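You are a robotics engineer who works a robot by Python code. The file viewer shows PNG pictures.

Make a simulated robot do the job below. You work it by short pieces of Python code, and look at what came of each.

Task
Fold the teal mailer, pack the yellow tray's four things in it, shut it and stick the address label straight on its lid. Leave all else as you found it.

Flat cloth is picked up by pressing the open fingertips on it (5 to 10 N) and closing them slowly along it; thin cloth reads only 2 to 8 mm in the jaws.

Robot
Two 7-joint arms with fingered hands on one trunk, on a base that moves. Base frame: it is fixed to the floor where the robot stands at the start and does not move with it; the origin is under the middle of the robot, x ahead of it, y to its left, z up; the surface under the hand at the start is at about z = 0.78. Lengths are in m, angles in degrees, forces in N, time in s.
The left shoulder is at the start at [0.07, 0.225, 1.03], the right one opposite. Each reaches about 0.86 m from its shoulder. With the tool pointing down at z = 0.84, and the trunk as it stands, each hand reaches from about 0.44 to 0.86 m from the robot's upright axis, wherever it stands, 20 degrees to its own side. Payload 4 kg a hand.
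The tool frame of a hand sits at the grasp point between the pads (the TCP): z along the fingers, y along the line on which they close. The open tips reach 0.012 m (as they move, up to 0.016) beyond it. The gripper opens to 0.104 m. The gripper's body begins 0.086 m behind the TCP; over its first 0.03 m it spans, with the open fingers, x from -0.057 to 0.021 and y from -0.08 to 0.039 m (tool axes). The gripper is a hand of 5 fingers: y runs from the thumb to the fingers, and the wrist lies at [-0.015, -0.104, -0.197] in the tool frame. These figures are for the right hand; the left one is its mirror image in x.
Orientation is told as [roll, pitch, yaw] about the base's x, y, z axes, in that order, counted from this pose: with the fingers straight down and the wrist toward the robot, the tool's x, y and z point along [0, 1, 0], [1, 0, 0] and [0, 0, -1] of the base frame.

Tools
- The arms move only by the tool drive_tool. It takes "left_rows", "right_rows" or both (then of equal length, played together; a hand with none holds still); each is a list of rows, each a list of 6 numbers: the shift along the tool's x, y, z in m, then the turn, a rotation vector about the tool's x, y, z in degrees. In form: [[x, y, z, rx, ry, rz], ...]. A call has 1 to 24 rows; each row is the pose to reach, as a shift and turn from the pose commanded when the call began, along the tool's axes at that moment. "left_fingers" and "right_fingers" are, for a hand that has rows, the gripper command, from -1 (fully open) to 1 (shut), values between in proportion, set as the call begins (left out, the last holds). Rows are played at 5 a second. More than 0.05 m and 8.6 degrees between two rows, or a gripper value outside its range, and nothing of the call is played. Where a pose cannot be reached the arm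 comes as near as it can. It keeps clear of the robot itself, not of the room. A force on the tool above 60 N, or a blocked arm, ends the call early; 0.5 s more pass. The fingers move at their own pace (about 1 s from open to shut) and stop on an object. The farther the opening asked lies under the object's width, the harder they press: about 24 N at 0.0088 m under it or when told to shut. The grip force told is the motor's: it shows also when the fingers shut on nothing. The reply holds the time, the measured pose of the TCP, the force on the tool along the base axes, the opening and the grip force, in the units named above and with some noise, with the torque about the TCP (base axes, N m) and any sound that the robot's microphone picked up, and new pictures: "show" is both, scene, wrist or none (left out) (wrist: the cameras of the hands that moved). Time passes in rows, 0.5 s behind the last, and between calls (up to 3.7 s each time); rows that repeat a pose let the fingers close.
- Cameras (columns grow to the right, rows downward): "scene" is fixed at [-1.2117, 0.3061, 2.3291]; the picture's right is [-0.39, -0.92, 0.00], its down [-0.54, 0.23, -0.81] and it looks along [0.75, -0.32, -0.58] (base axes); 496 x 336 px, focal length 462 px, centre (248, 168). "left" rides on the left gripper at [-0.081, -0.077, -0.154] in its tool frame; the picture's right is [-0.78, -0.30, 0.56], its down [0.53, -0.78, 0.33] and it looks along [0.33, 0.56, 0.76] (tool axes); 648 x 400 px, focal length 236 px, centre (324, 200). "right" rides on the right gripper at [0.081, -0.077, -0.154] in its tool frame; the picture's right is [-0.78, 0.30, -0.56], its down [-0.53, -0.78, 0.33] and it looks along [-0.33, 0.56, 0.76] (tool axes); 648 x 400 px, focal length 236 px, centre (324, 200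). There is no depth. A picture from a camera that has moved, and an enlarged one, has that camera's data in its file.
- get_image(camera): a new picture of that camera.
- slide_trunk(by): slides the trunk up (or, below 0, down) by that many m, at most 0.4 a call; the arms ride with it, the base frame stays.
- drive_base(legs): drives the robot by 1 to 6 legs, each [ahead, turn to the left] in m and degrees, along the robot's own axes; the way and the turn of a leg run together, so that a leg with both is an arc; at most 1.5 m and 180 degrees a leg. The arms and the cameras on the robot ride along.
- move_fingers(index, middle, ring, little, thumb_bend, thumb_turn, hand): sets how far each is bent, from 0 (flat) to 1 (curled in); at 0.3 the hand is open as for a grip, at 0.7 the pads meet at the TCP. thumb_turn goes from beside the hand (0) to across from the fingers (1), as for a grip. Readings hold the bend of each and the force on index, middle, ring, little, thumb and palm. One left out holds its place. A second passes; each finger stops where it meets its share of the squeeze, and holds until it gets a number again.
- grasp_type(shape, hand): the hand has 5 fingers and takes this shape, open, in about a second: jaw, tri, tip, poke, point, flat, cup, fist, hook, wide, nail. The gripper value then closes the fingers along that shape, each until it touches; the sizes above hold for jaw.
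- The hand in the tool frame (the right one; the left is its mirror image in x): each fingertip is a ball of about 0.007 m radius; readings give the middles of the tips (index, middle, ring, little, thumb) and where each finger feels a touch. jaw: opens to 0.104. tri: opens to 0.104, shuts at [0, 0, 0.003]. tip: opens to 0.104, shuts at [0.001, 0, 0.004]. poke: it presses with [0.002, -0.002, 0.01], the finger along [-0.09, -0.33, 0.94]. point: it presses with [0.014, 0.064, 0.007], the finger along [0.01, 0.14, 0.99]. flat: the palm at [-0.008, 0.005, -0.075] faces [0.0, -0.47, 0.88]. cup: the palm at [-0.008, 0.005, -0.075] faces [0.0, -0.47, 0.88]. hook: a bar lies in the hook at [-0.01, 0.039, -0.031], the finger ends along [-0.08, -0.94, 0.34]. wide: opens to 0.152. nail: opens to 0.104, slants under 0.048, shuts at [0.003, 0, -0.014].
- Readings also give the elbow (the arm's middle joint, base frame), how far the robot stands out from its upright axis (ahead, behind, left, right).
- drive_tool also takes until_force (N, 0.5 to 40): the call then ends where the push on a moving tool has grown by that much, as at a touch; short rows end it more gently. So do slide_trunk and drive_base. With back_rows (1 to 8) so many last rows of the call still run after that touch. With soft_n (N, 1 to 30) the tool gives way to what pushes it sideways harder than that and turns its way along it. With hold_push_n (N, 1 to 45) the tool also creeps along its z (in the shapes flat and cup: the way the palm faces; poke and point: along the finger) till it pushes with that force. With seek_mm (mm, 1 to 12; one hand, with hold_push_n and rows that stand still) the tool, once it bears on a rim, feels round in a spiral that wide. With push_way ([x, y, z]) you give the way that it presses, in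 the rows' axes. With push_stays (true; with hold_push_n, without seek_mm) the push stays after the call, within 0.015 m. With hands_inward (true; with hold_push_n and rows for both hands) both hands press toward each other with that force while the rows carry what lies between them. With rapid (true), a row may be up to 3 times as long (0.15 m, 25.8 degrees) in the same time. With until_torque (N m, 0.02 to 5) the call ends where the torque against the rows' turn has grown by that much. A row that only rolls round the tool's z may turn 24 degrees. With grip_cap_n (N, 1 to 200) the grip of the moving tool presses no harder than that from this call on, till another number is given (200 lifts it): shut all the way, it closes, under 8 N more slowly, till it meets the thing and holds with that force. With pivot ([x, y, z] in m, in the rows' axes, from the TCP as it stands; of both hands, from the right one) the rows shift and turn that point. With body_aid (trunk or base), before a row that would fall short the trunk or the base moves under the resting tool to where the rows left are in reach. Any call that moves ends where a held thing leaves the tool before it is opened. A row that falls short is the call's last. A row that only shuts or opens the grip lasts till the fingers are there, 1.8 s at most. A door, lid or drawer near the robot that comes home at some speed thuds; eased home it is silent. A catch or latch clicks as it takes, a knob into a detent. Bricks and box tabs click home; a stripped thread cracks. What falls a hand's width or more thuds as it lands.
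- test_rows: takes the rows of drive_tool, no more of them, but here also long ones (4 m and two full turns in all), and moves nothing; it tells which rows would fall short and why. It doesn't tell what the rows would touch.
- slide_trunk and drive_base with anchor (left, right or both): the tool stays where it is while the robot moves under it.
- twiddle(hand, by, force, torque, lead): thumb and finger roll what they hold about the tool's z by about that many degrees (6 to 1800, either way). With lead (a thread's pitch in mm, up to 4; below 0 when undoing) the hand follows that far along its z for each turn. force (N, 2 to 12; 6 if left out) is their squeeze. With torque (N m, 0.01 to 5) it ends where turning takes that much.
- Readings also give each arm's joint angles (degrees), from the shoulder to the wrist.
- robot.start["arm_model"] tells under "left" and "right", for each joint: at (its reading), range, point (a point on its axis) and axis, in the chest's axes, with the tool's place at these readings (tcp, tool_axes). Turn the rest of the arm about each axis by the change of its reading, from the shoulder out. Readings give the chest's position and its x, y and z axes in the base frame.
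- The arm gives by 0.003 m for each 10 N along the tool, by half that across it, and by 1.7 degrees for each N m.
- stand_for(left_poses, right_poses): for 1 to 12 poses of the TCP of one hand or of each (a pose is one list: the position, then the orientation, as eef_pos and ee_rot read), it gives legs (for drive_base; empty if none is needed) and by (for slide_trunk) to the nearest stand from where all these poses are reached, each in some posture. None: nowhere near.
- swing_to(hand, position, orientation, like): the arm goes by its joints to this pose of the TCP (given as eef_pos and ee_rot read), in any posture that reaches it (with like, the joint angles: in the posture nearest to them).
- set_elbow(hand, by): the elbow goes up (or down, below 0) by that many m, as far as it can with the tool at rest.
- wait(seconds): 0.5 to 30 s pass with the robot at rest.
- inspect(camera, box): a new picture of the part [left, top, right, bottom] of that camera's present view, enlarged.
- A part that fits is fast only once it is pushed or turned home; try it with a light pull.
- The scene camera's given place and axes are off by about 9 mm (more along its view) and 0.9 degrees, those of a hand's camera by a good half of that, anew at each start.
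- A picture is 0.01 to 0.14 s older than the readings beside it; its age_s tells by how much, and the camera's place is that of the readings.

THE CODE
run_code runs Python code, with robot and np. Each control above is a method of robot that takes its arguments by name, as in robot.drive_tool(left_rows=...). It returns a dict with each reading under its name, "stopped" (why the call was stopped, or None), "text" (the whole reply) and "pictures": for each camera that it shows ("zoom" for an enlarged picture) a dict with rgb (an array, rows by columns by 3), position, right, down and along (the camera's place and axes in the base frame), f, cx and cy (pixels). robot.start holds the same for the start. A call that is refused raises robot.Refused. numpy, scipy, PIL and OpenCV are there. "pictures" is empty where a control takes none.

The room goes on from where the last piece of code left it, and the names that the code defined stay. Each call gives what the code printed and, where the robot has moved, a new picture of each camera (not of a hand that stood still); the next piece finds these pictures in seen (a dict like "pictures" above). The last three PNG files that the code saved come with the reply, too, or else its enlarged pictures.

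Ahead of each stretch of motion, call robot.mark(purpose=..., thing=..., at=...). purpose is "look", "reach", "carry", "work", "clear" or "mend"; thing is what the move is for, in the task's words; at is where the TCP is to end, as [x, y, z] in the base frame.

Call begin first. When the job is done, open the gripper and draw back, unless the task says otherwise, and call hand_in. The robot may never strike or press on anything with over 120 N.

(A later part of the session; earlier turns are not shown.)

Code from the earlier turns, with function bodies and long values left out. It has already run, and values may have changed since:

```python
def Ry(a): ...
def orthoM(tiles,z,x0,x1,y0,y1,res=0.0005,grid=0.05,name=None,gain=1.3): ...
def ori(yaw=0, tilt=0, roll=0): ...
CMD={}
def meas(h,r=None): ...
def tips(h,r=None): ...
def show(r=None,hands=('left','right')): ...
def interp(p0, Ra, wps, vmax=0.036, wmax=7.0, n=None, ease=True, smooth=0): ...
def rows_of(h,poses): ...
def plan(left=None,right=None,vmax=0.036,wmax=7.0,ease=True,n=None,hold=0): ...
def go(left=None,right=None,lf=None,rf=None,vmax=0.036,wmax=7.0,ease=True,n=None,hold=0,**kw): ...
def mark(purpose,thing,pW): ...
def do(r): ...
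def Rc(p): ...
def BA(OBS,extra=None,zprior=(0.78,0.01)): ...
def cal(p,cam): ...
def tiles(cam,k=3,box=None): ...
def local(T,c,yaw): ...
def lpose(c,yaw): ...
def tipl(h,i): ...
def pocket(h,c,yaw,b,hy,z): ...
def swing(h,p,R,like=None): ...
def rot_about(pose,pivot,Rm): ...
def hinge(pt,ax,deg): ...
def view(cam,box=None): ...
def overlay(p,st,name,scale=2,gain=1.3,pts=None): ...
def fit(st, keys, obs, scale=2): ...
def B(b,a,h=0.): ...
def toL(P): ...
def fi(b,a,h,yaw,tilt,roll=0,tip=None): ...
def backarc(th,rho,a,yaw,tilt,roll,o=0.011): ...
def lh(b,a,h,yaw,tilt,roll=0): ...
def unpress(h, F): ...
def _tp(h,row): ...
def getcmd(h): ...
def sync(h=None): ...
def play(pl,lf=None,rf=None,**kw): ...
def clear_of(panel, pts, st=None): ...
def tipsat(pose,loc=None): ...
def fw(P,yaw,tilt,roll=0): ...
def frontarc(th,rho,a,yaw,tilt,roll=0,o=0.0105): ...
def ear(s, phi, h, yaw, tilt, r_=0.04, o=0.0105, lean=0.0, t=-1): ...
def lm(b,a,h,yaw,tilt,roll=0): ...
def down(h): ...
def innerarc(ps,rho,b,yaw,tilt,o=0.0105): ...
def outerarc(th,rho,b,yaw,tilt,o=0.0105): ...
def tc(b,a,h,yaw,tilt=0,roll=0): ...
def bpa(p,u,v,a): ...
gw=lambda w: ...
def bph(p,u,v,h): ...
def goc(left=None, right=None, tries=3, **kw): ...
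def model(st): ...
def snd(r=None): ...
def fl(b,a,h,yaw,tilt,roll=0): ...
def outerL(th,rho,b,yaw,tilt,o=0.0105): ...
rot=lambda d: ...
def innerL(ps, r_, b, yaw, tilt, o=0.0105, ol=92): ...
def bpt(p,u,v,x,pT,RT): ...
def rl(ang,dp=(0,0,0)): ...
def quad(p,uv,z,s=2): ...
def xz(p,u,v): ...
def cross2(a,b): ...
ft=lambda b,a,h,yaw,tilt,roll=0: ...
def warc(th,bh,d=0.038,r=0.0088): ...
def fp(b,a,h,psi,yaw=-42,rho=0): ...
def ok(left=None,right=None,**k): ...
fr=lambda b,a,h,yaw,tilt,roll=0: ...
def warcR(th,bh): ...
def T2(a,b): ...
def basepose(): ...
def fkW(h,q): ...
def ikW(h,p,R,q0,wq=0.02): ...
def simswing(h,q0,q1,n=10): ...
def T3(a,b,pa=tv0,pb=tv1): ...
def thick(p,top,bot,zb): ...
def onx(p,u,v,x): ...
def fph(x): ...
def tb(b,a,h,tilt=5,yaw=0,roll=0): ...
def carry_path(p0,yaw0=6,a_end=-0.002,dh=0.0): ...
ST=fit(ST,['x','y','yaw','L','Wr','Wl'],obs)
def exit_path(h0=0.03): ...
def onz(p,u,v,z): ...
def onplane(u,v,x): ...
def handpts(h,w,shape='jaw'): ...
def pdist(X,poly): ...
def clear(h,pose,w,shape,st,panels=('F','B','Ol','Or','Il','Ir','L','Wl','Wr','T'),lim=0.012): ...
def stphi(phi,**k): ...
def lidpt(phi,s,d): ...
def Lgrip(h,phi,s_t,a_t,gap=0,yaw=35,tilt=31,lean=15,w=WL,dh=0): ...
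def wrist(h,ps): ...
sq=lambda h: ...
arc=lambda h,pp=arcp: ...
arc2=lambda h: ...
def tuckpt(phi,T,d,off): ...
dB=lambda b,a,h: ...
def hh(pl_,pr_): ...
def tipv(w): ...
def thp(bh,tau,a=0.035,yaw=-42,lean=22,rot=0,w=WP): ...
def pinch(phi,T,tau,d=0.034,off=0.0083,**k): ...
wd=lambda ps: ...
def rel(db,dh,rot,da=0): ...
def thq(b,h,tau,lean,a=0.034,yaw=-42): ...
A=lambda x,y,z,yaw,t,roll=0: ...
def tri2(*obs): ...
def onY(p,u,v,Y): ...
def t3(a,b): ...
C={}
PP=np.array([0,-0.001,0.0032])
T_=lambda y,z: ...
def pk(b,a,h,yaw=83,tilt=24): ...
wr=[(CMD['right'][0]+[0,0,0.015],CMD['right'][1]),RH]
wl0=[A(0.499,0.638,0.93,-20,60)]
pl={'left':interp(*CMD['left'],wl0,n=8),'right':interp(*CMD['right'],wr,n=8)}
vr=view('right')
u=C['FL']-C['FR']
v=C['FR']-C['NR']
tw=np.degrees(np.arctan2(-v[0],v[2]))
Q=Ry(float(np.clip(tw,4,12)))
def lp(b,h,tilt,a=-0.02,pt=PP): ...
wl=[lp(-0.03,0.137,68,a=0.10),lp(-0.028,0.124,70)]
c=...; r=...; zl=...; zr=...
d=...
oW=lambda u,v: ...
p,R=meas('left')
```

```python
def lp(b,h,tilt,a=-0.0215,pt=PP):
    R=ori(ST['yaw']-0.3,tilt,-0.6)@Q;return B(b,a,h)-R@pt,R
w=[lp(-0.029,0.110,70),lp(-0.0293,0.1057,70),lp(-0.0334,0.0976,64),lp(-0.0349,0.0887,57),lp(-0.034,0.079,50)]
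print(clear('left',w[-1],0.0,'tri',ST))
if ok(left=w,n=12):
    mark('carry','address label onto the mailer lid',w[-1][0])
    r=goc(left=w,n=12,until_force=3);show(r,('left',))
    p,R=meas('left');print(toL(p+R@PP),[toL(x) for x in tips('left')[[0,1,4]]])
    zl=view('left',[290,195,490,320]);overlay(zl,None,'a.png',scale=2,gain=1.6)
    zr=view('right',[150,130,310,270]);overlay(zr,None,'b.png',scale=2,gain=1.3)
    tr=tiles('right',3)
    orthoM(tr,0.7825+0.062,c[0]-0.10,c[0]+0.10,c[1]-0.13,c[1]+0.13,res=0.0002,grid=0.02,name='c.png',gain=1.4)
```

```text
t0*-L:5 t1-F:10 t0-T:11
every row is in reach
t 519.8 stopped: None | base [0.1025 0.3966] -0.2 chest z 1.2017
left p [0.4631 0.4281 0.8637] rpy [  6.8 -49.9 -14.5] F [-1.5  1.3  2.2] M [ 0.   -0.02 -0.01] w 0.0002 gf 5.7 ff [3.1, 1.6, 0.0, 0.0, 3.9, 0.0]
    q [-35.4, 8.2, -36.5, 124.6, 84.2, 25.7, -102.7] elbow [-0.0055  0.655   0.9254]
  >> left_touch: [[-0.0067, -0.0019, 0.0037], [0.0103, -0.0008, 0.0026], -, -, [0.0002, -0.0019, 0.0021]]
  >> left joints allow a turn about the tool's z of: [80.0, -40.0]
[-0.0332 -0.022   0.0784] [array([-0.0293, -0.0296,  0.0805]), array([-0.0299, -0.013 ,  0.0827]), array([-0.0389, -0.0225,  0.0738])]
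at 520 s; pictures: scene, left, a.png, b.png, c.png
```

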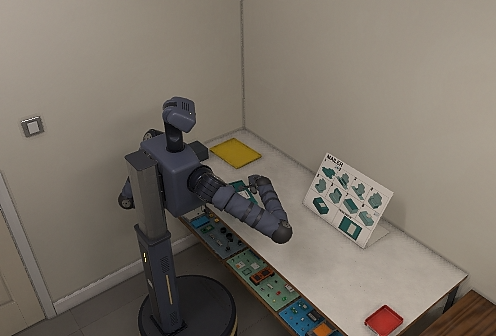

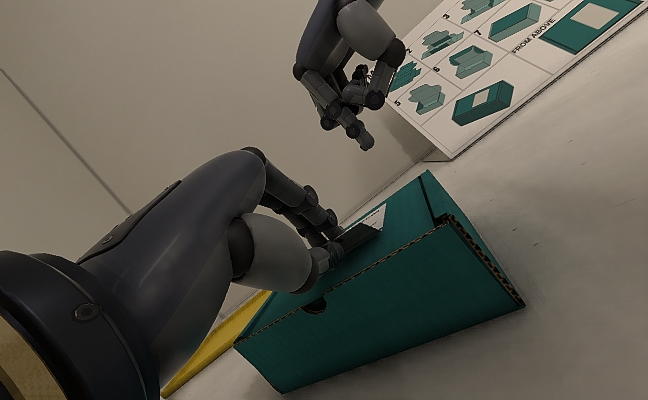

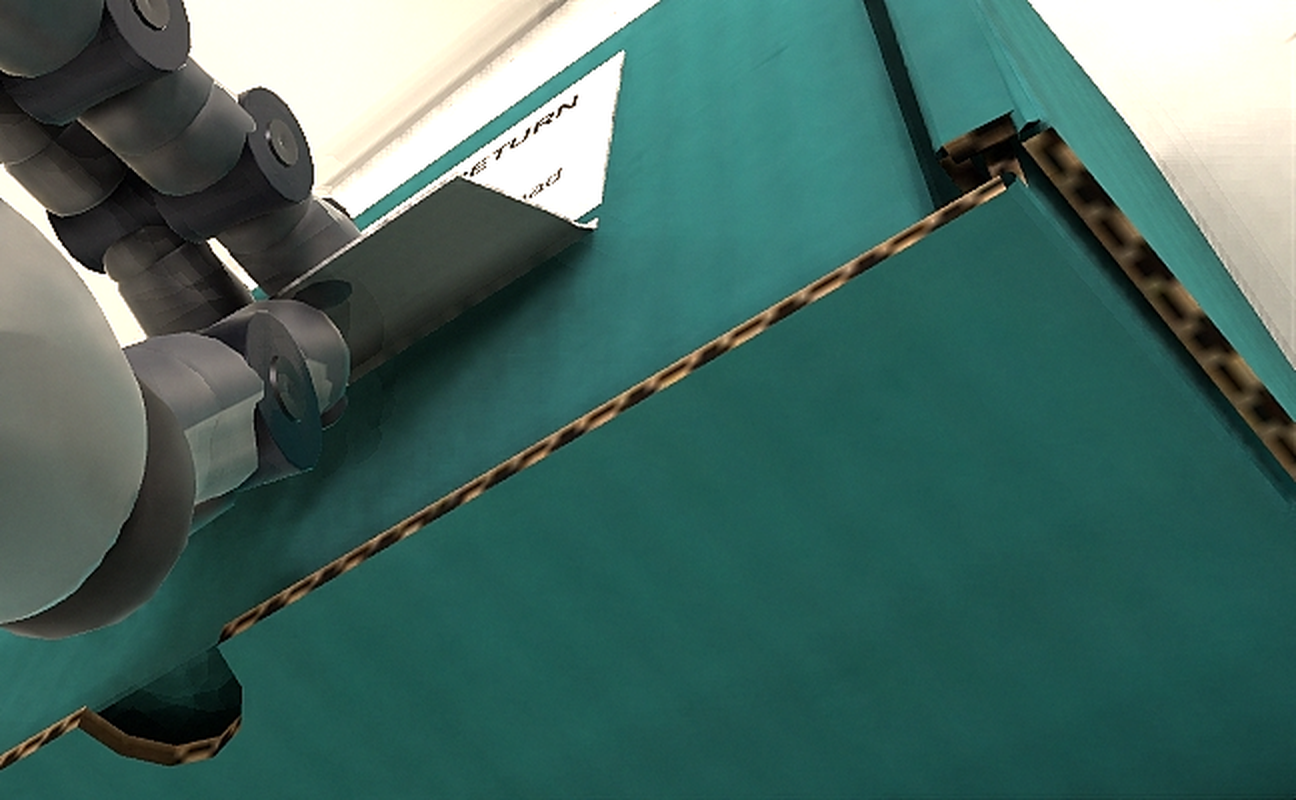

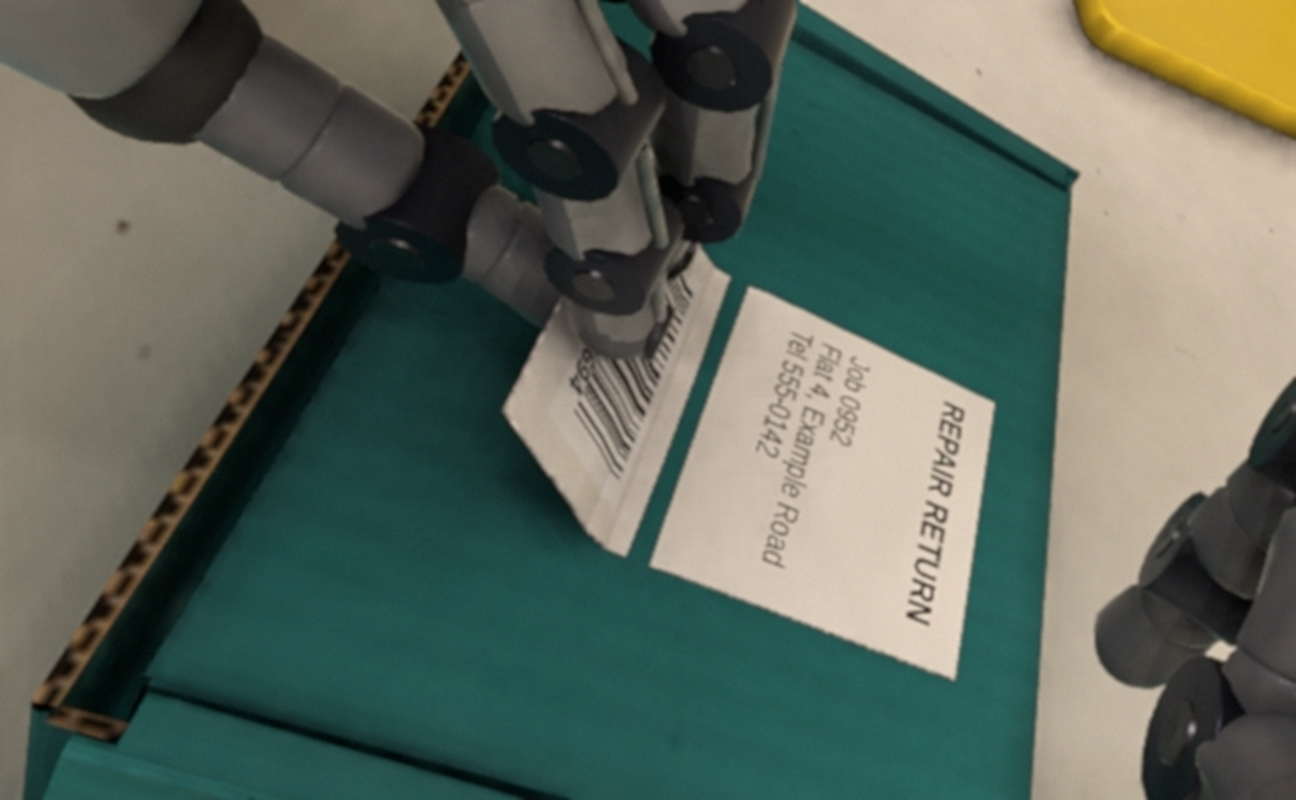

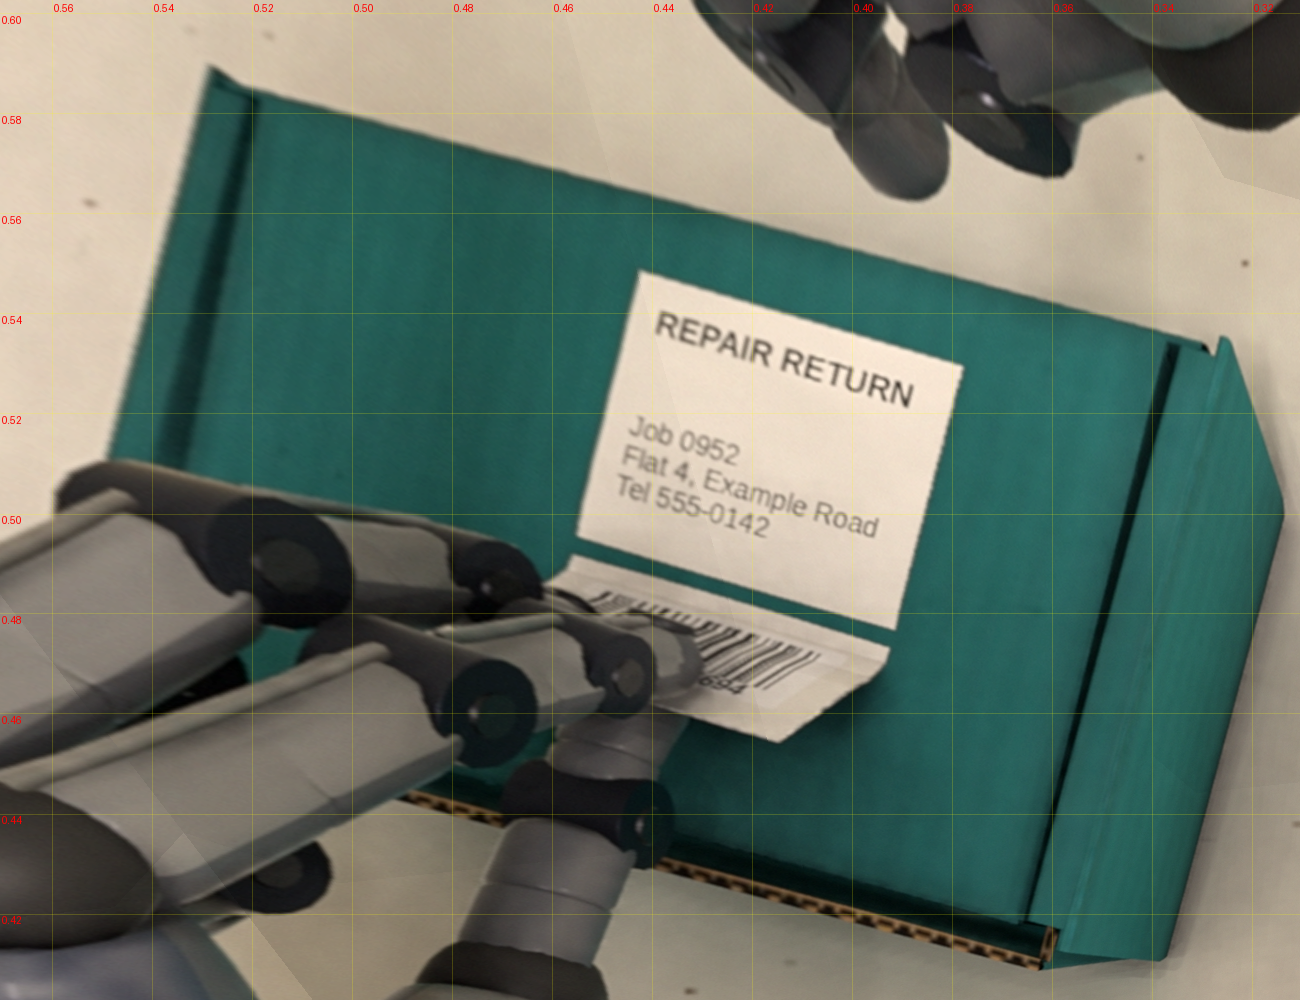

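```python
for n,a,b in [('FR',(zl,625,50),(zr,955,680)),('gapR',(zl,603,205),(zr,649,565)),('NR',(zl,461,176),(zr,502,411)),('bendR',(zl,596,227),(zr,627,557))]:
    X,e=t3(a,b);C[n]=toL(X);print(n,toL(X),e)
for h in (0.062,0.0635,0.065):
    a_,b_=bph(zr,955,680,h),bph(zr,995,403,h);d=b_-a_
    a2,b2=bph(zr,1032,790,h),bph(zr,1072,192,h);d2=b2-a2
    print(h,a_,b_,'label',np.degrees(np.arctan2(-d[0],d[1])),'lid rear',np.degrees(np.arctan2(-d2[0],d2[1])),a2)
d=C['FR']-C['gapR'];print('side',np.degrees(np.arctan2(d[1],d[0])),np.degrees(np.arctan2(d[2],d[0])))
```

```text
FR [ 0.0413 -0.0552  0.0636] [0.0005 0.0005]
gapR [-0.0121 -0.0538  0.0608] [0.0006 0.0006]
NR [-0.0414 -0.0535  0.081 ] [0.0006 0.0006]
bendR [-0.0154 -0.0527  0.0597] [0.0002 0.0002]
0.062 [ 0.0423 -0.0534  0.062 ] [0.0437 0.0138 0.062 ] label -1.2588498168968485 lid rear 0.21999972492988992 [ 0.0594 -0.0685  0.062 ]
0.0635 [ 0.0415 -0.0545  0.0635] [0.0429 0.0122 0.0635] label -1.2588498168967874 lid rear 0.2199997249298668 [ 0.0584 -0.0695  0.0635]
0.065 [ 0.0407 -0.0555  0.065 ] [0.0421 0.0106 0.065 ] label -1.2588498168968072 lid rear 0.21999972492988218 [ 0.0575 -0.0704  0.065 ]
side -1.4270973439391106 2.9902895287929696
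at 520 s; pictures: none, as the robot has not moved
```

```python
pL,RL=CMD['left']
wr=[pk(0.036,-0.045,0.094),pk(0.035,-0.021,0.073)]
wl=[(pL+dB(-0.0006,0,0.0016),RL)]
if ok(right=wr+[pk(0.035,-0.021,0.06),pk(0.018,-0.021,0.06)],n=10):
    mark('reach','address label on the lid',pk(0.035,-0.021,0.064)[0])
    r=go(left=wl,right=wr,n=5)
    r=go(right=[pk(0.035,-0.021,0.057)],n=5,ease=False,until_force=3.5);show(r)
    if r['right_finger forces'][0]>0.4:
        sync();p0r,R0r=CMD['right']
        rows=[(p0r,R0r)]*3+[(p0r+dB(-d,0,-d*0.03),R0r) for d in (0.003,0.008,0.013,0.016,0.016,0.016)]
        mark('work','address label on the lid',rows[-1][0])
        r=play({'right':rows},None,None,hold_push_n=11,push_stays=True);show(r)
    print(toL(tips('right')[0]),[toL(x) for x in tips('left')[[0,1,4]]])
    zl=view('left',[290,175,490,300]);overlay(zl,None,'a.png',scale=2,gain=1.6)
    zr=view('right',[200,170,360,320]);overlay(zr,None,'b.png',scale=2,gain=1.3)
```

```text
every row is in reach
t 523.5 stopped: stopped in row 5 (right hand): the force on the tool changed by as much as was asked; the commanded pose now lies on the row's line, as far along as the tool got | base [0.1025 0.3966] -0.2 chest z 1.2013
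left p [0.4621 0.4293 0.8648] rpy [  6.8 -49.9 -14.5] F [-0.   0.2  0.4] M [-0.04 -0.02  0.02] w 0.0002 gf 5.9 ff [3.2, 1.5, 0.0, 0.0, 4.4, 0.1]
    q [-31.0, 13.5, -41.5, 125.0, 88.7, 33.1, -104.2] elbow [0.0212 0.6863 0.9154]
right p [0.5322 0.4075 0.8549] rpy [ -0.2 -23.9  67.7] F [0.7 0.6 1.7] M [-0.03  0.02  0.02] w 0.0 gf 0.0 ff [1.0, 0.1, 0.0, 0.0, 0.0, 0.1]
    q [39.4, 42.0, -70.4, 115.1, 52.7, -28.8, -2.6] elbow [ 0.3384 -0.0354  1.0071]
  >> left_touch: [[-0.0082, -0.0029, 0.0031], [0.01, -0.0015, 0.0038], -, -, [-0.001, -0.0028, 0.0035]]
  >> right_touch: [[0.0024, -0.0031, 0.0079], -, -, -, -]
  >> right joints allow a turn about the tool's z of: [110.0, -10.0]
  >> stopped in row 5 (right hand): the force on the tool changed by as much as was asked; the commanded pose now lies on the row's line, as far along as the tool got
t 525.8 stopped: None | base [0.1025 0.3966] -0.2 chest z 1.2014
left p [0.462  0.4292 0.8648] rpy [  6.8 -49.9 -14.5] F [ 0.2  1.  -0.3] M [ 0.04 -0.02  0.  ] w 0.0002 gf 5.6 ff [3.0, 1.8, 0.1, 0.0, 4.4, 0.0]
    q [-31.0, 13.6, -41.5, 125.0, 88.7, 33.1, -104.1] elbow [0.0212 0.6863 0.9154]
right p [0.52   0.4133 0.8527] rpy [ -0.3 -24.8  67.7] F [ 4.4 -1.3 12.7] M [ 0.16 -0.05 -0.05] w 0.0 gf 0.1 ff [12.5, 0.1, 0.0, 0.1, 0.0, 0.0]
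    q [36.7, 41.9, -69.4, 116.7, 48.9, -28.7, -0.9] elbow [ 0.3298 -0.0349  0.9978]
  >> left_mean force: [1.19, 0.11, -0.04]
  >> left_touch: [[-0.0087, -0.0026, 0.003], [0.009, -0.002, 0.0035], -, -, [-0.0008, -0.0031, 0.0031]]
  >> right_mean force: [-0.46, -4.22, 11.08]
  >> right_touch: [[0.0039, 0.0081, 0.0119], -, -, -, -]
  >> right joints allow a turn about the tool's z of: [100.0, -270.0]
[ 0.0238 -0.0146  0.0689] [array([-0.0318, -0.0301,  0.0811]), array([-0.0323, -0.0136,  0.083 ]), array([-0.0405, -0.0222,  0.0746])]
at 526 s; pictures: scene, right, a.png, b.png
```

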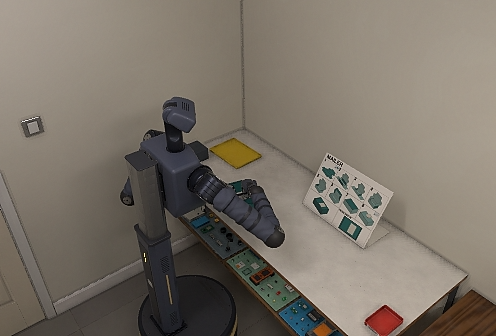

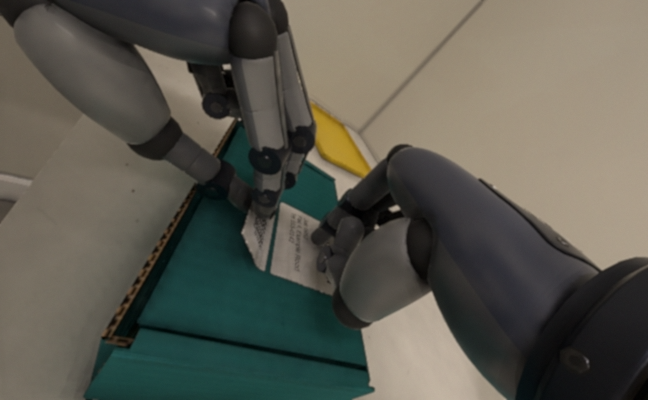

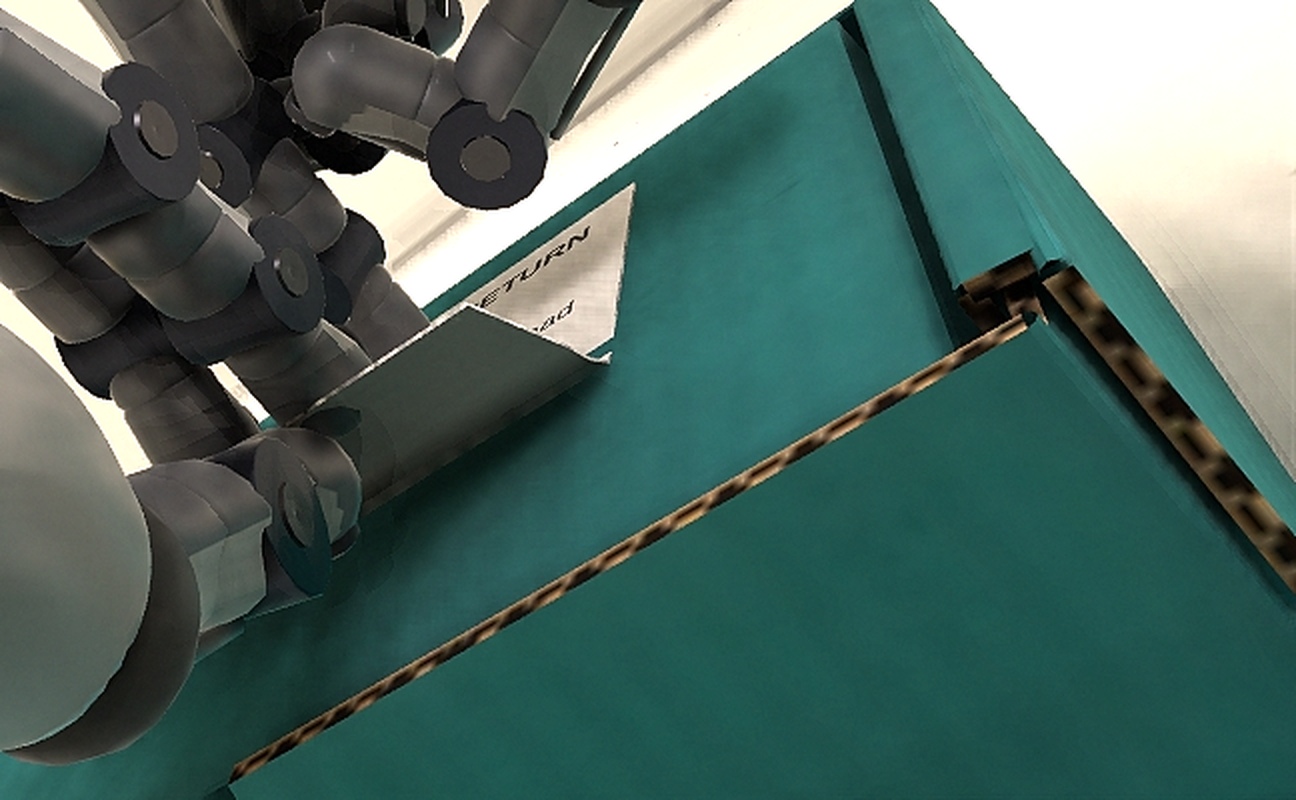

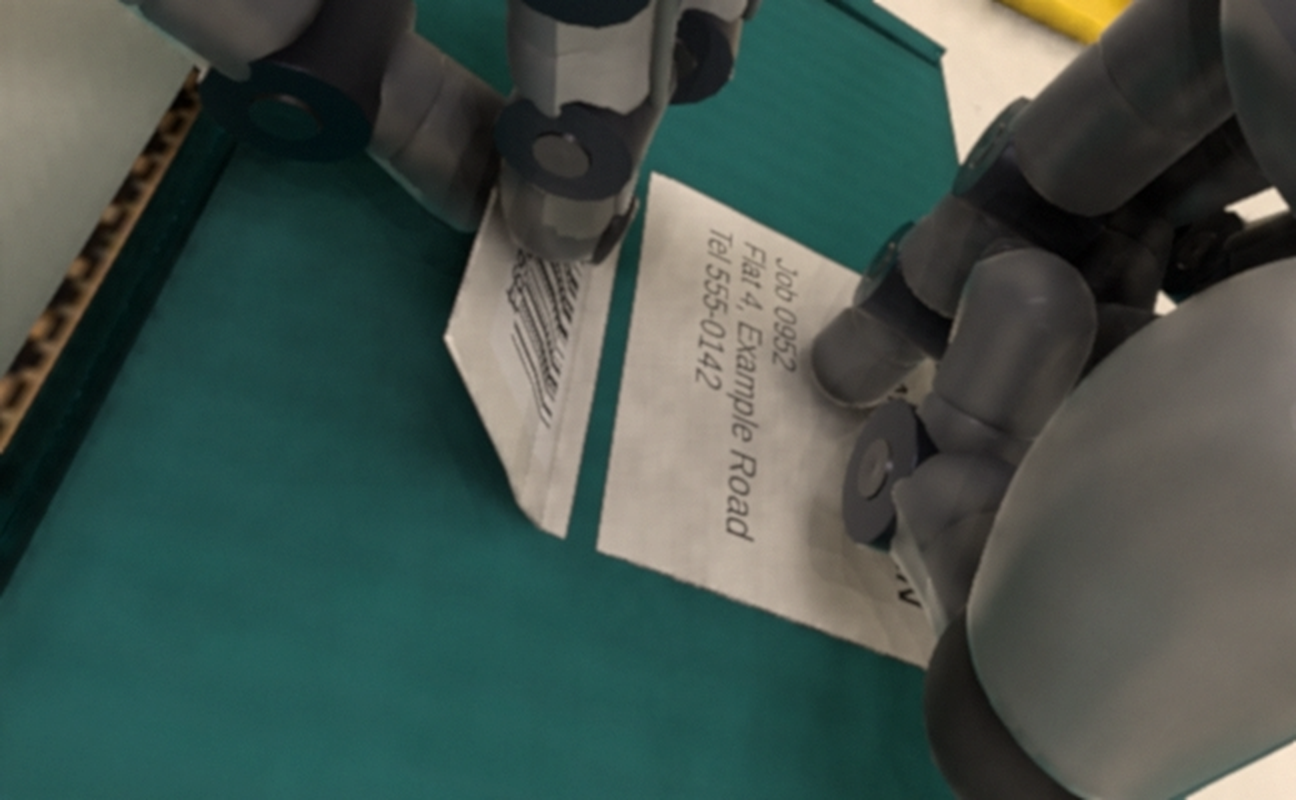

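```python
pL,RL=CMD['left']
mark('clear','address label',pL+RL@np.array([0,0.006,0]))
r=play({'left':[(pL+RL@np.array([0,0.0055,-0.0005]),RL)]*4},gw(0.008),None);show(r)
print(np.array(r['left_fingertips']),[toL(x) for x in tips('left')[[0,1,4]]],toL(tips('right')[0]))
zl=view('left',[290,175,490,300]);overlay(zl,None,'a.png',scale=2,gain=1.6)
zr=view('right',[200,170,360,320]);overlay(zr,None,'b.png',scale=2,gain=1.3)
```

```text
t 527.1 stopped: None | base [0.1025 0.3966] -0.2 chest z 1.2014
left p [0.4656 0.4292 0.8695] rpy [  6.8 -50.  -14.6] F [0.5 1.1 0.1] M [ 0.05 -0.03 -0.02] w 0.0076 gf 0.0 ff [0.0, 0.0, 0.1, 0.0, 0.9, 0.0]
    q [-30.8, 12.9, -41.3, 125.5, 90.4, 32.6, -106.3] elbow [0.0231 0.6825 0.9124]
right p [0.5191 0.4142 0.8518] rpy [ -0.3 -24.8  67.7] F [ 3.3  2.5 13.2] M [ 0.11 -0.02 -0.05] w 0.0 gf 0.1 ff [12.8, 0.0, 0.0, 0.0, 0.0, 0.1]
    q [36.7, 41.8, -69.4, 116.7, 48.9, -28.8, -0.8] elbow [ 0.332  -0.036   0.9966]
  >> left_mean force: [0.15, -0.12, -0.33]
  >> left_touch: [-, -, -, -, [-0.0009, -0.0073, 0.0031]]
  >> right_mean force: [2.39, -3.23, 11.82]
  >> right_touch: [[0.0041, 0.0022, 0.0102], -, -, -, -]
  >> left joints allow a turn about the tool's z of: [80.0, -50.0]
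[[-0.0089  0.0058  0.0024]
 [ 0.0078  0.0076  0.0034]
 [ 0.0242 -0.0034 -0.0654]
 [ 0.0369 -0.0058 -0.07  ]
 [-0.0011 -0.0127  0.0029]] [array([-0.0265, -0.0292,  0.0892]), array([-0.0263, -0.0124,  0.0912]), array([-0.0388, -0.0215,  0.0753])] [ 0.0201 -0.0196  0.0662]
at 527 s; pictures: scene, left, a.png, b.png
```

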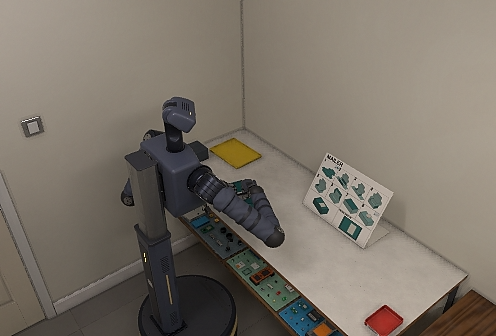

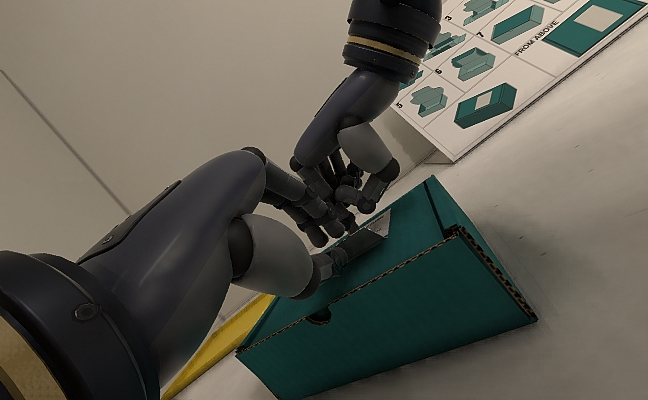

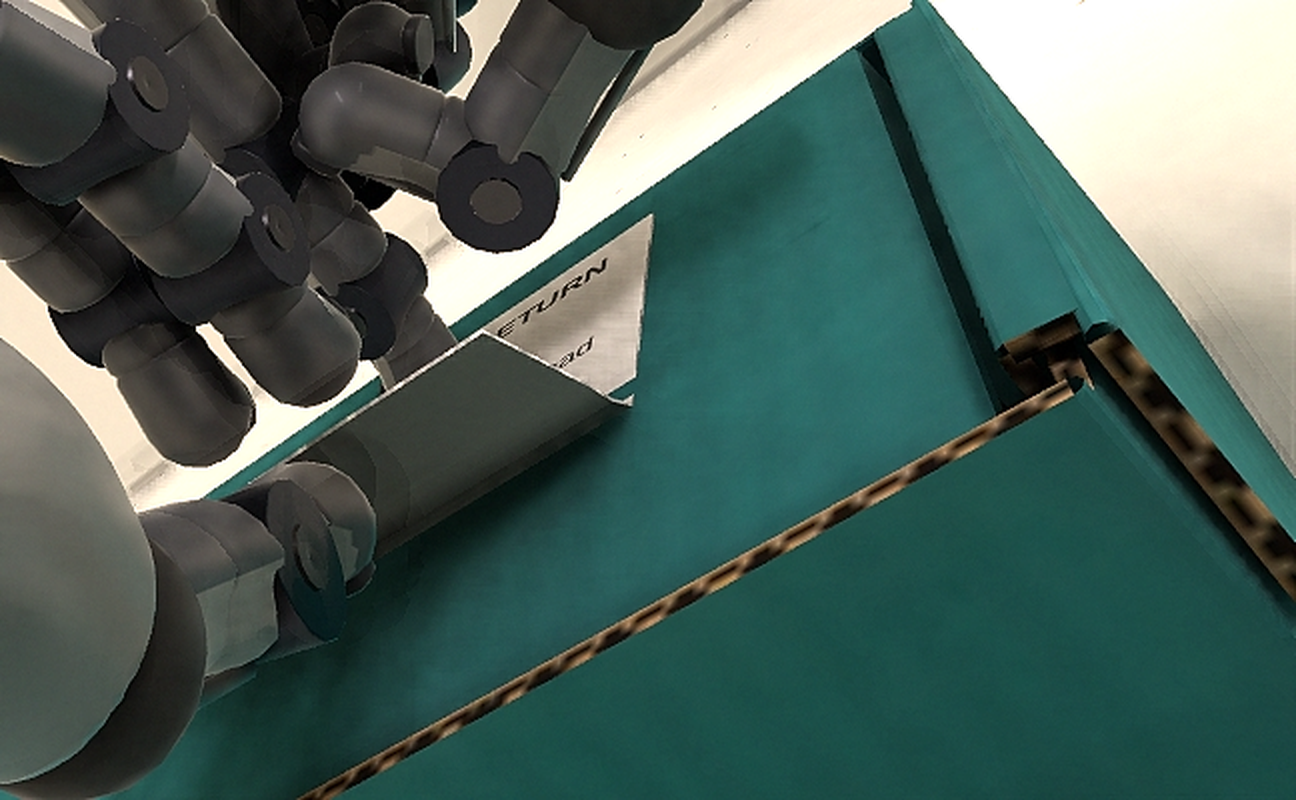

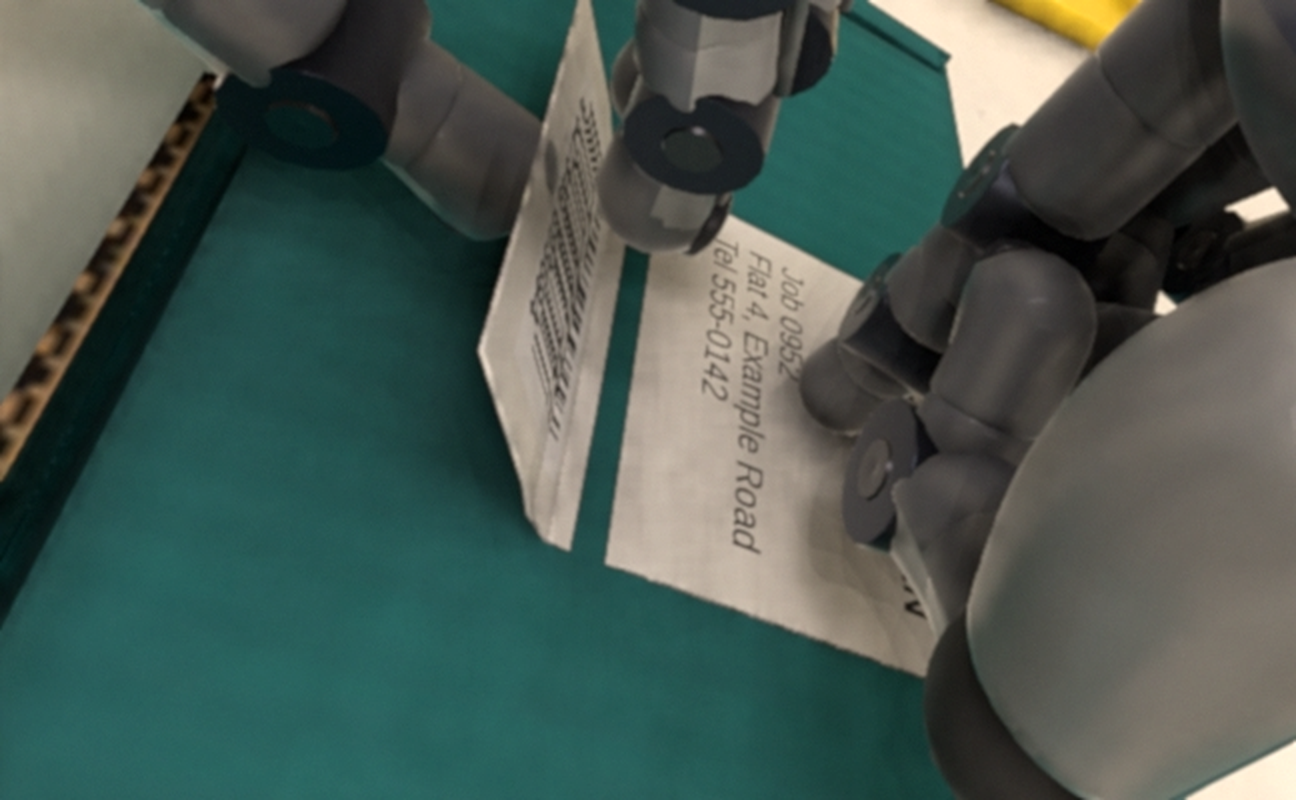

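```python
THo=np.array([-0.0008,-0.0128,0.003])
pL,RL=CMD['left'];b0_=toL(pL+RL@THo);print(b0_)
Hg=np.array([-0.0185,0.0612]);rel0=b0_[[0,2]]-Hg;rho=np.linalg.norm(rel0);d0=np.sqrt(rho**2-0.0065**2);print(rho,d0)
def ball(tilt,th,dd,ex=(0,0)):
    g=np.radians(th);q=Hg+(d0+dd)*np.array([-np.cos(g),np.sin(g)])+0.0065*np.array([-np.sin(g),-np.cos(g)])+ex
    return lp(q[0],q[1],tilt,a=b0_[1],pt=THo)
w=[ball(40,45,0.0021),ball(30,41,0.0041),ball(20,37.5,0.006),ball(13,35.5,0.0073),ball(11,35,0.0085,(-0.002,0)),ball(11,35,0.0085,(-0.008,0.002))]
def hh2(pl_,pr_,wl_=0.008):
    A_=[(pl_[0]+pl_[1]@x,r,n) for n,x,r in handpts('left',wl_,'tri')];Bq=[(pr_[0]+pr_[1]@x,r,n) for n,x,r in handpts('right',0.0,'jaw') if n[0] in 'ipc']+[(pr_[0]+pr_[1]@np.array(x),0.011,'thumb') for x in ([0.012,0,-0.04],[0.012,-0.022,-0.03],[0.01,-0.04,-0.055])]
    return min((round(float(np.linalg.norm(a-b)-r1-r2),3),n1,n2) for a,r1,n1 in A_ for b,r2,n2 in Bq)
for ps in w: print(toL(ps[0]+ps[1]@THo),wd(ps),clear('left',ps,0.009,'tri',ST),hh2(ps,meas('right')))
ok(left=w,n=14)
```

```text
[-0.0388 -0.0223  0.0759]
0.025104188064270026 0.02424809803605713
[-0.0417 -0.0223  0.0752] 0.302 t0*-L:7 (0.014, 'i0', 'thumb')
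[-0.0442 -0.0223  0.0749] 0.284 t0*-L:7 (0.01, 'i1', 'thumb')
[-0.0465 -0.0223  0.0745] 0.276 t0*-L:7 (0.005, 'i1', 'thumb')
[-0.048  -0.0223  0.0742] 0.277 t0*-L:6 i0*-L:9 t0*-T:11 m0*-L:11 (0.001, 'i1', 'thumb')
[-0.0511 -0.0223  0.0747] 0.276 t0*-L:7 i0*-L:9 t0*-T:10 m0*-L:11 (0.002, 'i1', 'thumb')
[-0.0571 -0.0223  0.0767] 0.27 t0*-L:9 t0*-T:10 t0*-F:10 i0*-L:11 (0.008, 'i1', 'thumb')
every row is in reach
at 527 s; pictures: scene
```

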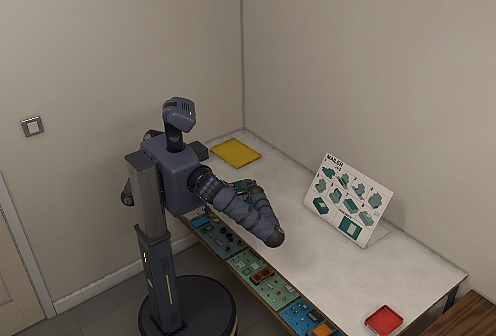

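```python
def ball(tilt,th,dd,q_,ex=(0,0)):
    g=np.radians(th);q=Hg+(d0+dd)*np.array([-np.cos(g),np.sin(g)])+0.0065*np.array([-np.sin(g),-np.cos(g)])+ex
    R=ori(ST['yaw']-0.3,tilt,-0.6)@Ry(q_);return B(q[0],b0_[1]+(7.9-q_)*0.00006,q[1])-R@THo,R
w=[ball(40,45,0.0021,5),ball(30,41,0.0041,2),ball(21,37.5,0.006,-1),ball(15,35.5,0.0072,-3),ball(14,35,0.0085,-3,(-0.002,0)),ball(14,35,0.0085,-3,(-0.008,0.002))]
for ps in w: print(toL(ps[0]+ps[1]@THo),wd(ps),clear('left',ps,0.009,'tri',ST),hh2(ps,meas('right')))
rows=interp(*CMD['left'],w[:4],n=10,ease=False)+interp(*w[3],[w[4]],n=2,ease=False)+interp(*w[4],[w[5]],n=3,ease=False)
t=robot.test_rows(left_rows=rows_of('left',rows))['text'].split('\n')[0];print(t)
if 'every row is in reach' in t and min(hh2(ps,meas('right'))[0] for ps in w)>0.003:
    mark('clear','address label (roll the thumb off its tab)',w[-1][0])
    r=play({'left':rows},None,None,until_force=4);show(r)
    print([toL(x) for x in tips('left')[[0,1,4]]],toL(tips('right')[0]))
    zl=view('left',[290,175,490,300]);overlay(zl,None,'a.png',scale=2,gain=1.6)
    zr=view('right',[200,170,360,320]);overlay(zr,None,'b.png',scale=2,gain=1.3)
```

```text
[-0.0417 -0.0221  0.0752] 0.298 t0*-L:7 (0.014, 'i0', 'thumb')
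[-0.0442 -0.0219  0.0749] 0.276 t0*-L:7 (0.011, 'i1', 'thumb')
[-0.0465 -0.0217  0.0745] 0.265 t0*-L:6 (0.008, 'i1', 'thumb')
[-0.0479 -0.0216  0.0742] 0.263 t0*-L:6 m0*-L:10 t0*-T:11 i0*-L:12 (0.005, 'i1', 'thumb')
[-0.0511 -0.0216  0.0747] 0.261 t0*-L:7 t0*-T:10 m0*-L:11 i0*-L:12 (0.007, 'i1', 'thumb')
[-0.0571 -0.0216  0.0767] 0.255 t0*-L:9 t0*-T:9 t0*-F:10 (0.013, 'i1', 'thumb')
every row is in reach
t 530.5 stopped: None | base [0.1025 0.3966] -0.2 chest z 1.2015
left p [0.453  0.433  0.8662] rpy [ -3.5 -14.2 -15.4] F [ 0.5  0.5 -0.1] M [-0.01 -0.06  0.  ] w 0.0062 gf 0.1 ff [0.0, 0.0, 0.1, 0.0, 0.1, 0.0]
    q [-9.7, 16.6, -42.6, 140.4, 163.0, 75.6, -150.2] elbow [0.1358 0.6997 0.8842]
right p [0.5186 0.4142 0.8522] rpy [ -0.2 -24.8  67.7] F [ 2.9  1.3 12. ] M [ 0.1  -0.02 -0.02] w 0.0 gf 0.0 ff [11.9, 0.0, 0.0, 0.0, 0.0, 0.0]
    q [36.8, 41.7, -69.4, 116.8, 48.9, -28.9, -0.7] elbow [ 0.332  -0.036   0.9966]
  >> right_touch: [[0.0045, 0.0028, 0.01], -, -, -, -]
  >> left joints allow a turn about the tool's z of: [0.0, 0.0]
[array([-0.0349, -0.0292,  0.0832]), array([-0.0338, -0.0123,  0.0823]), array([-0.0572, -0.0211,  0.0778])] [ 0.0195 -0.0195  0.0671]
at 530 s; pictures: scene, left, a.png, b.png
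```

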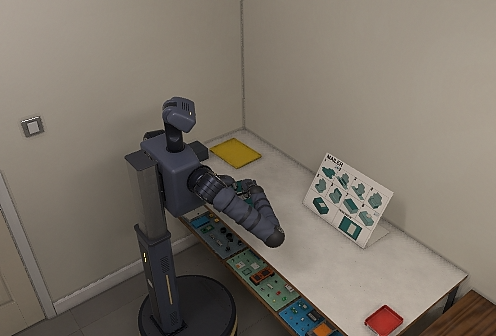

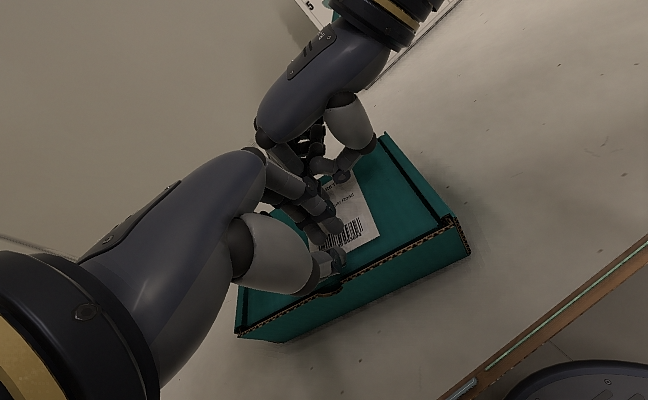

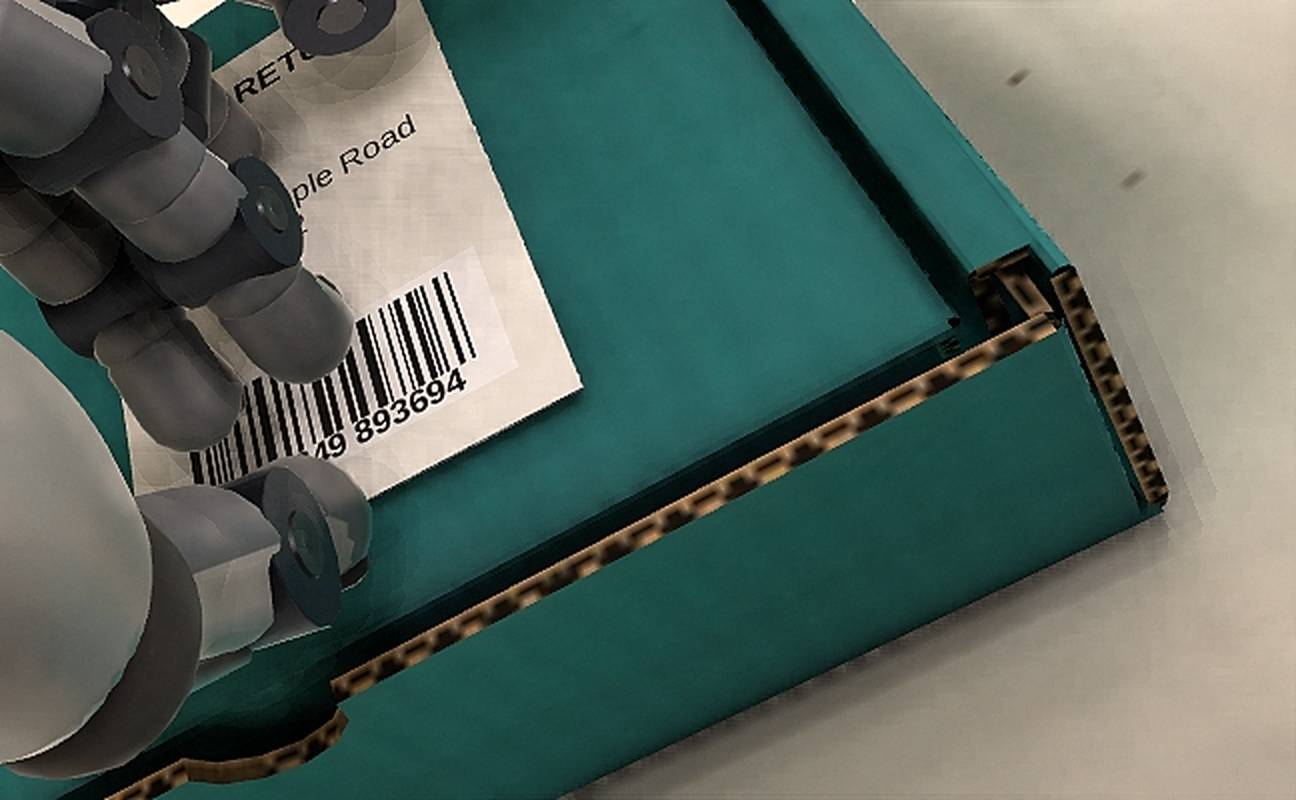

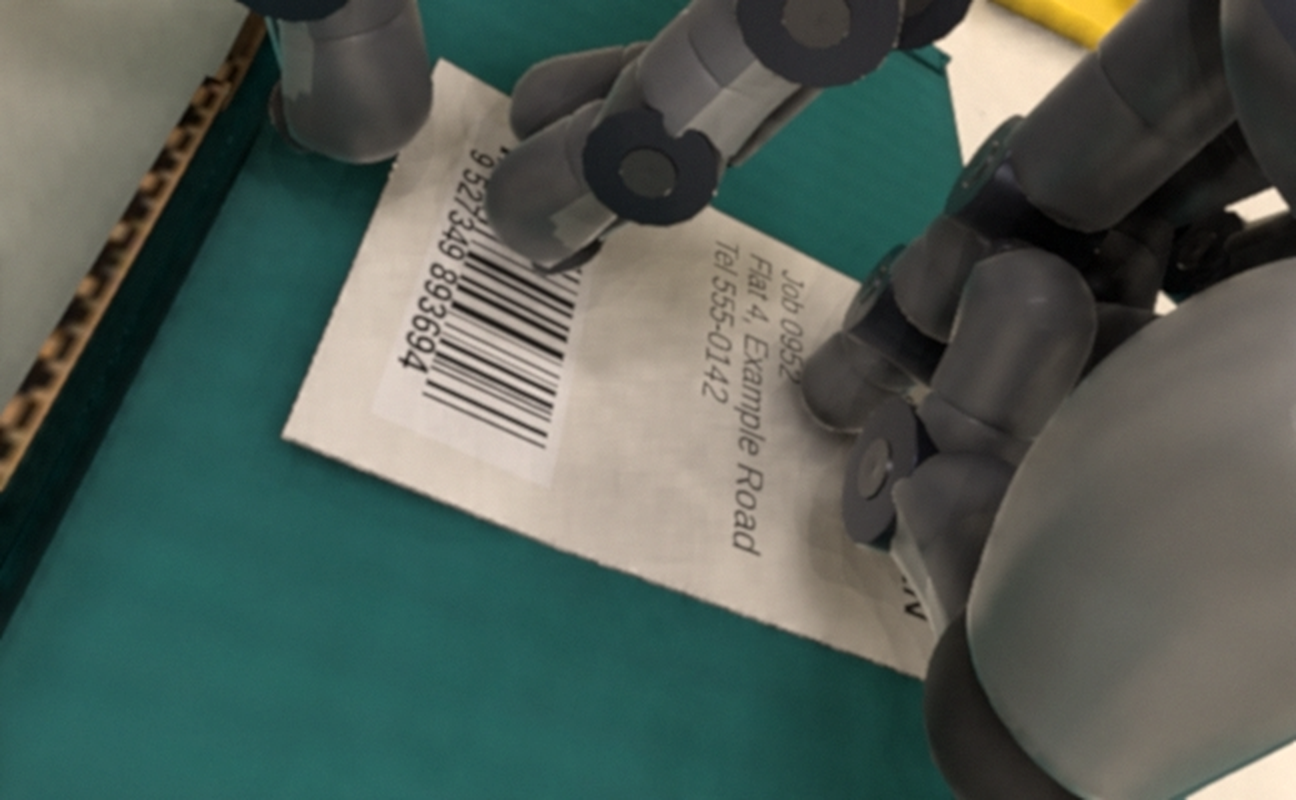

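```python
REST=A(0.50,0.66,0.91,-22,50)
pL,RL=CMD['left']
wl=[lp(-0.054,0.098,24,a=-0.015),lp(-0.052,0.112,42,a=0.03),lp(-0.05,0.12,50,a=0.12),REST]
pl=plan(wl,None,n=15)
for ps in pl['left']: print(wd(ps),clear('left',ps,0.03,'tri',ST),hh2(ps,meas('right'),0.02))
if ok(left=wl,n=15):
    mark('clear','address label',REST[0])
    r=goc(left=wl,n=15);show(r)
    vl=view('left');overlay(vl,None,'a.png',scale=2,gain=1.5)
    vr=view('right');overlay(vr,None,'c.png')
```

```text
0.253 t0*-F:6 t0*-L:11 t0*-T:11 (0.013, 'i1', 'thumb')
0.251 t0*-F:11 (0.017, 'i2*', 'p0*')
0.251  (0.02, 'i2*', 'p0*')
0.25  (0.026, 'i2*', 'p0*')
0.249  (0.034, 'i1', 'ie')
0.251  (0.04, 'i0', 'i2')
0.256  (0.043, 'i0*', 'i2*')
0.256  (0.055, 'i0', 'i2*')
0.257  (0.072, 'i0*', 'i2*')
0.261  (0.093, 'i0', 'i2*')
0.266  (0.115, 'i0', 'i2*')
0.271  (0.138, 'i0*', 'i2*')
0.281  (0.162, 'i0*', 'i2*')
0.297  (0.186, 'i0*', 'i2*')
0.307  (0.198, 'i0*', 'i2*')
left hand would fall short: row 2, 3, 4, 5, 6, 7, 8, 9, 10, 11, 12, 13, 14, 15 (row 2: the arm would meet the robot's body; short by 0.007 m and 5.0 degrees; another posture of the arm reaches the last pose; with body_aid the robot looks for a place from which the rows are in reach)
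at 530 s; pictures: scene
```

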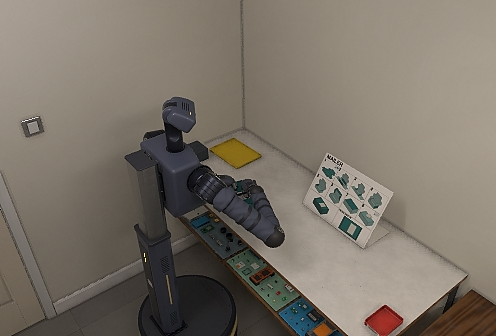

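```python
def lq(b,a,h,tilt,yaw=0,q_=0): return B(b,a,h),ori(ST['yaw']+yaw,tilt)@Ry(q_)
print(toL(pL))
cands={
'low tilt-up':[lq(-0.045,-0.018,0.090,22,0,0),lq(-0.04,0.0,0.096,38,0,5),lq(-0.04,0.05,0.10,50,0,5),lq(-0.04,0.14,0.105,52,-4,3),A(0.50,0.66,0.90,-20,52)],
'left const':[lq(-0.045,-0.01,0.090,14,0,-3),lq(-0.035,0.06,0.092,14,0,-3),lq(-0.01,0.15,0.092,16,-5,-3),A(0.54,0.68,0.89,-22,22)],
'left yaw':[lq(-0.045,-0.01,0.090,16,-3,-3),lq(-0.035,0.06,0.094,24,-12,-3),lq(-0.02,0.15,0.096,32,-20,-3),A(0.54,0.66,0.89,-38,40)],
}
for k,wl in cands.items():
    pl=plan(wl,None,n=15);print(k,min(wd(ps) for ps in pl['left']),min(hh2(ps,meas('right'),0.01) for ps in pl['left']));ok(left=wl,n=15)
```

```text
[-0.0452 -0.0207  0.0826]
low tilt-up 0.254 (0.014, 'i1', 'thumb')
every row is in reach
left const 0.242 (0.013, 'i2*', 'i2')
left hand would fall short: row 2, 3, 4, 5, 6, 7, 8, 9, 10, 11, 12, 13, 14, 15 (row 2: joint 4, 5 at its end (1 is at the shoulder); short by 0.019 m and 0.0 degrees; another posture of the arm reaches the last pose; with body_aid the robot looks for a place from which the rows are in reach)
left yaw 0.243 (0.014, 'i2*', 'i2')
left hand would fall short: row 2, 3, 4, 5 (row 2: joint 5 at its end (1 is at the shoulder); short by 0.016 m and 4.0 degrees; another posture of the arm reaches the last pose; with body_aid the robot looks for a place from which the rows are in reach)
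at 530 s; pictures: scene
```

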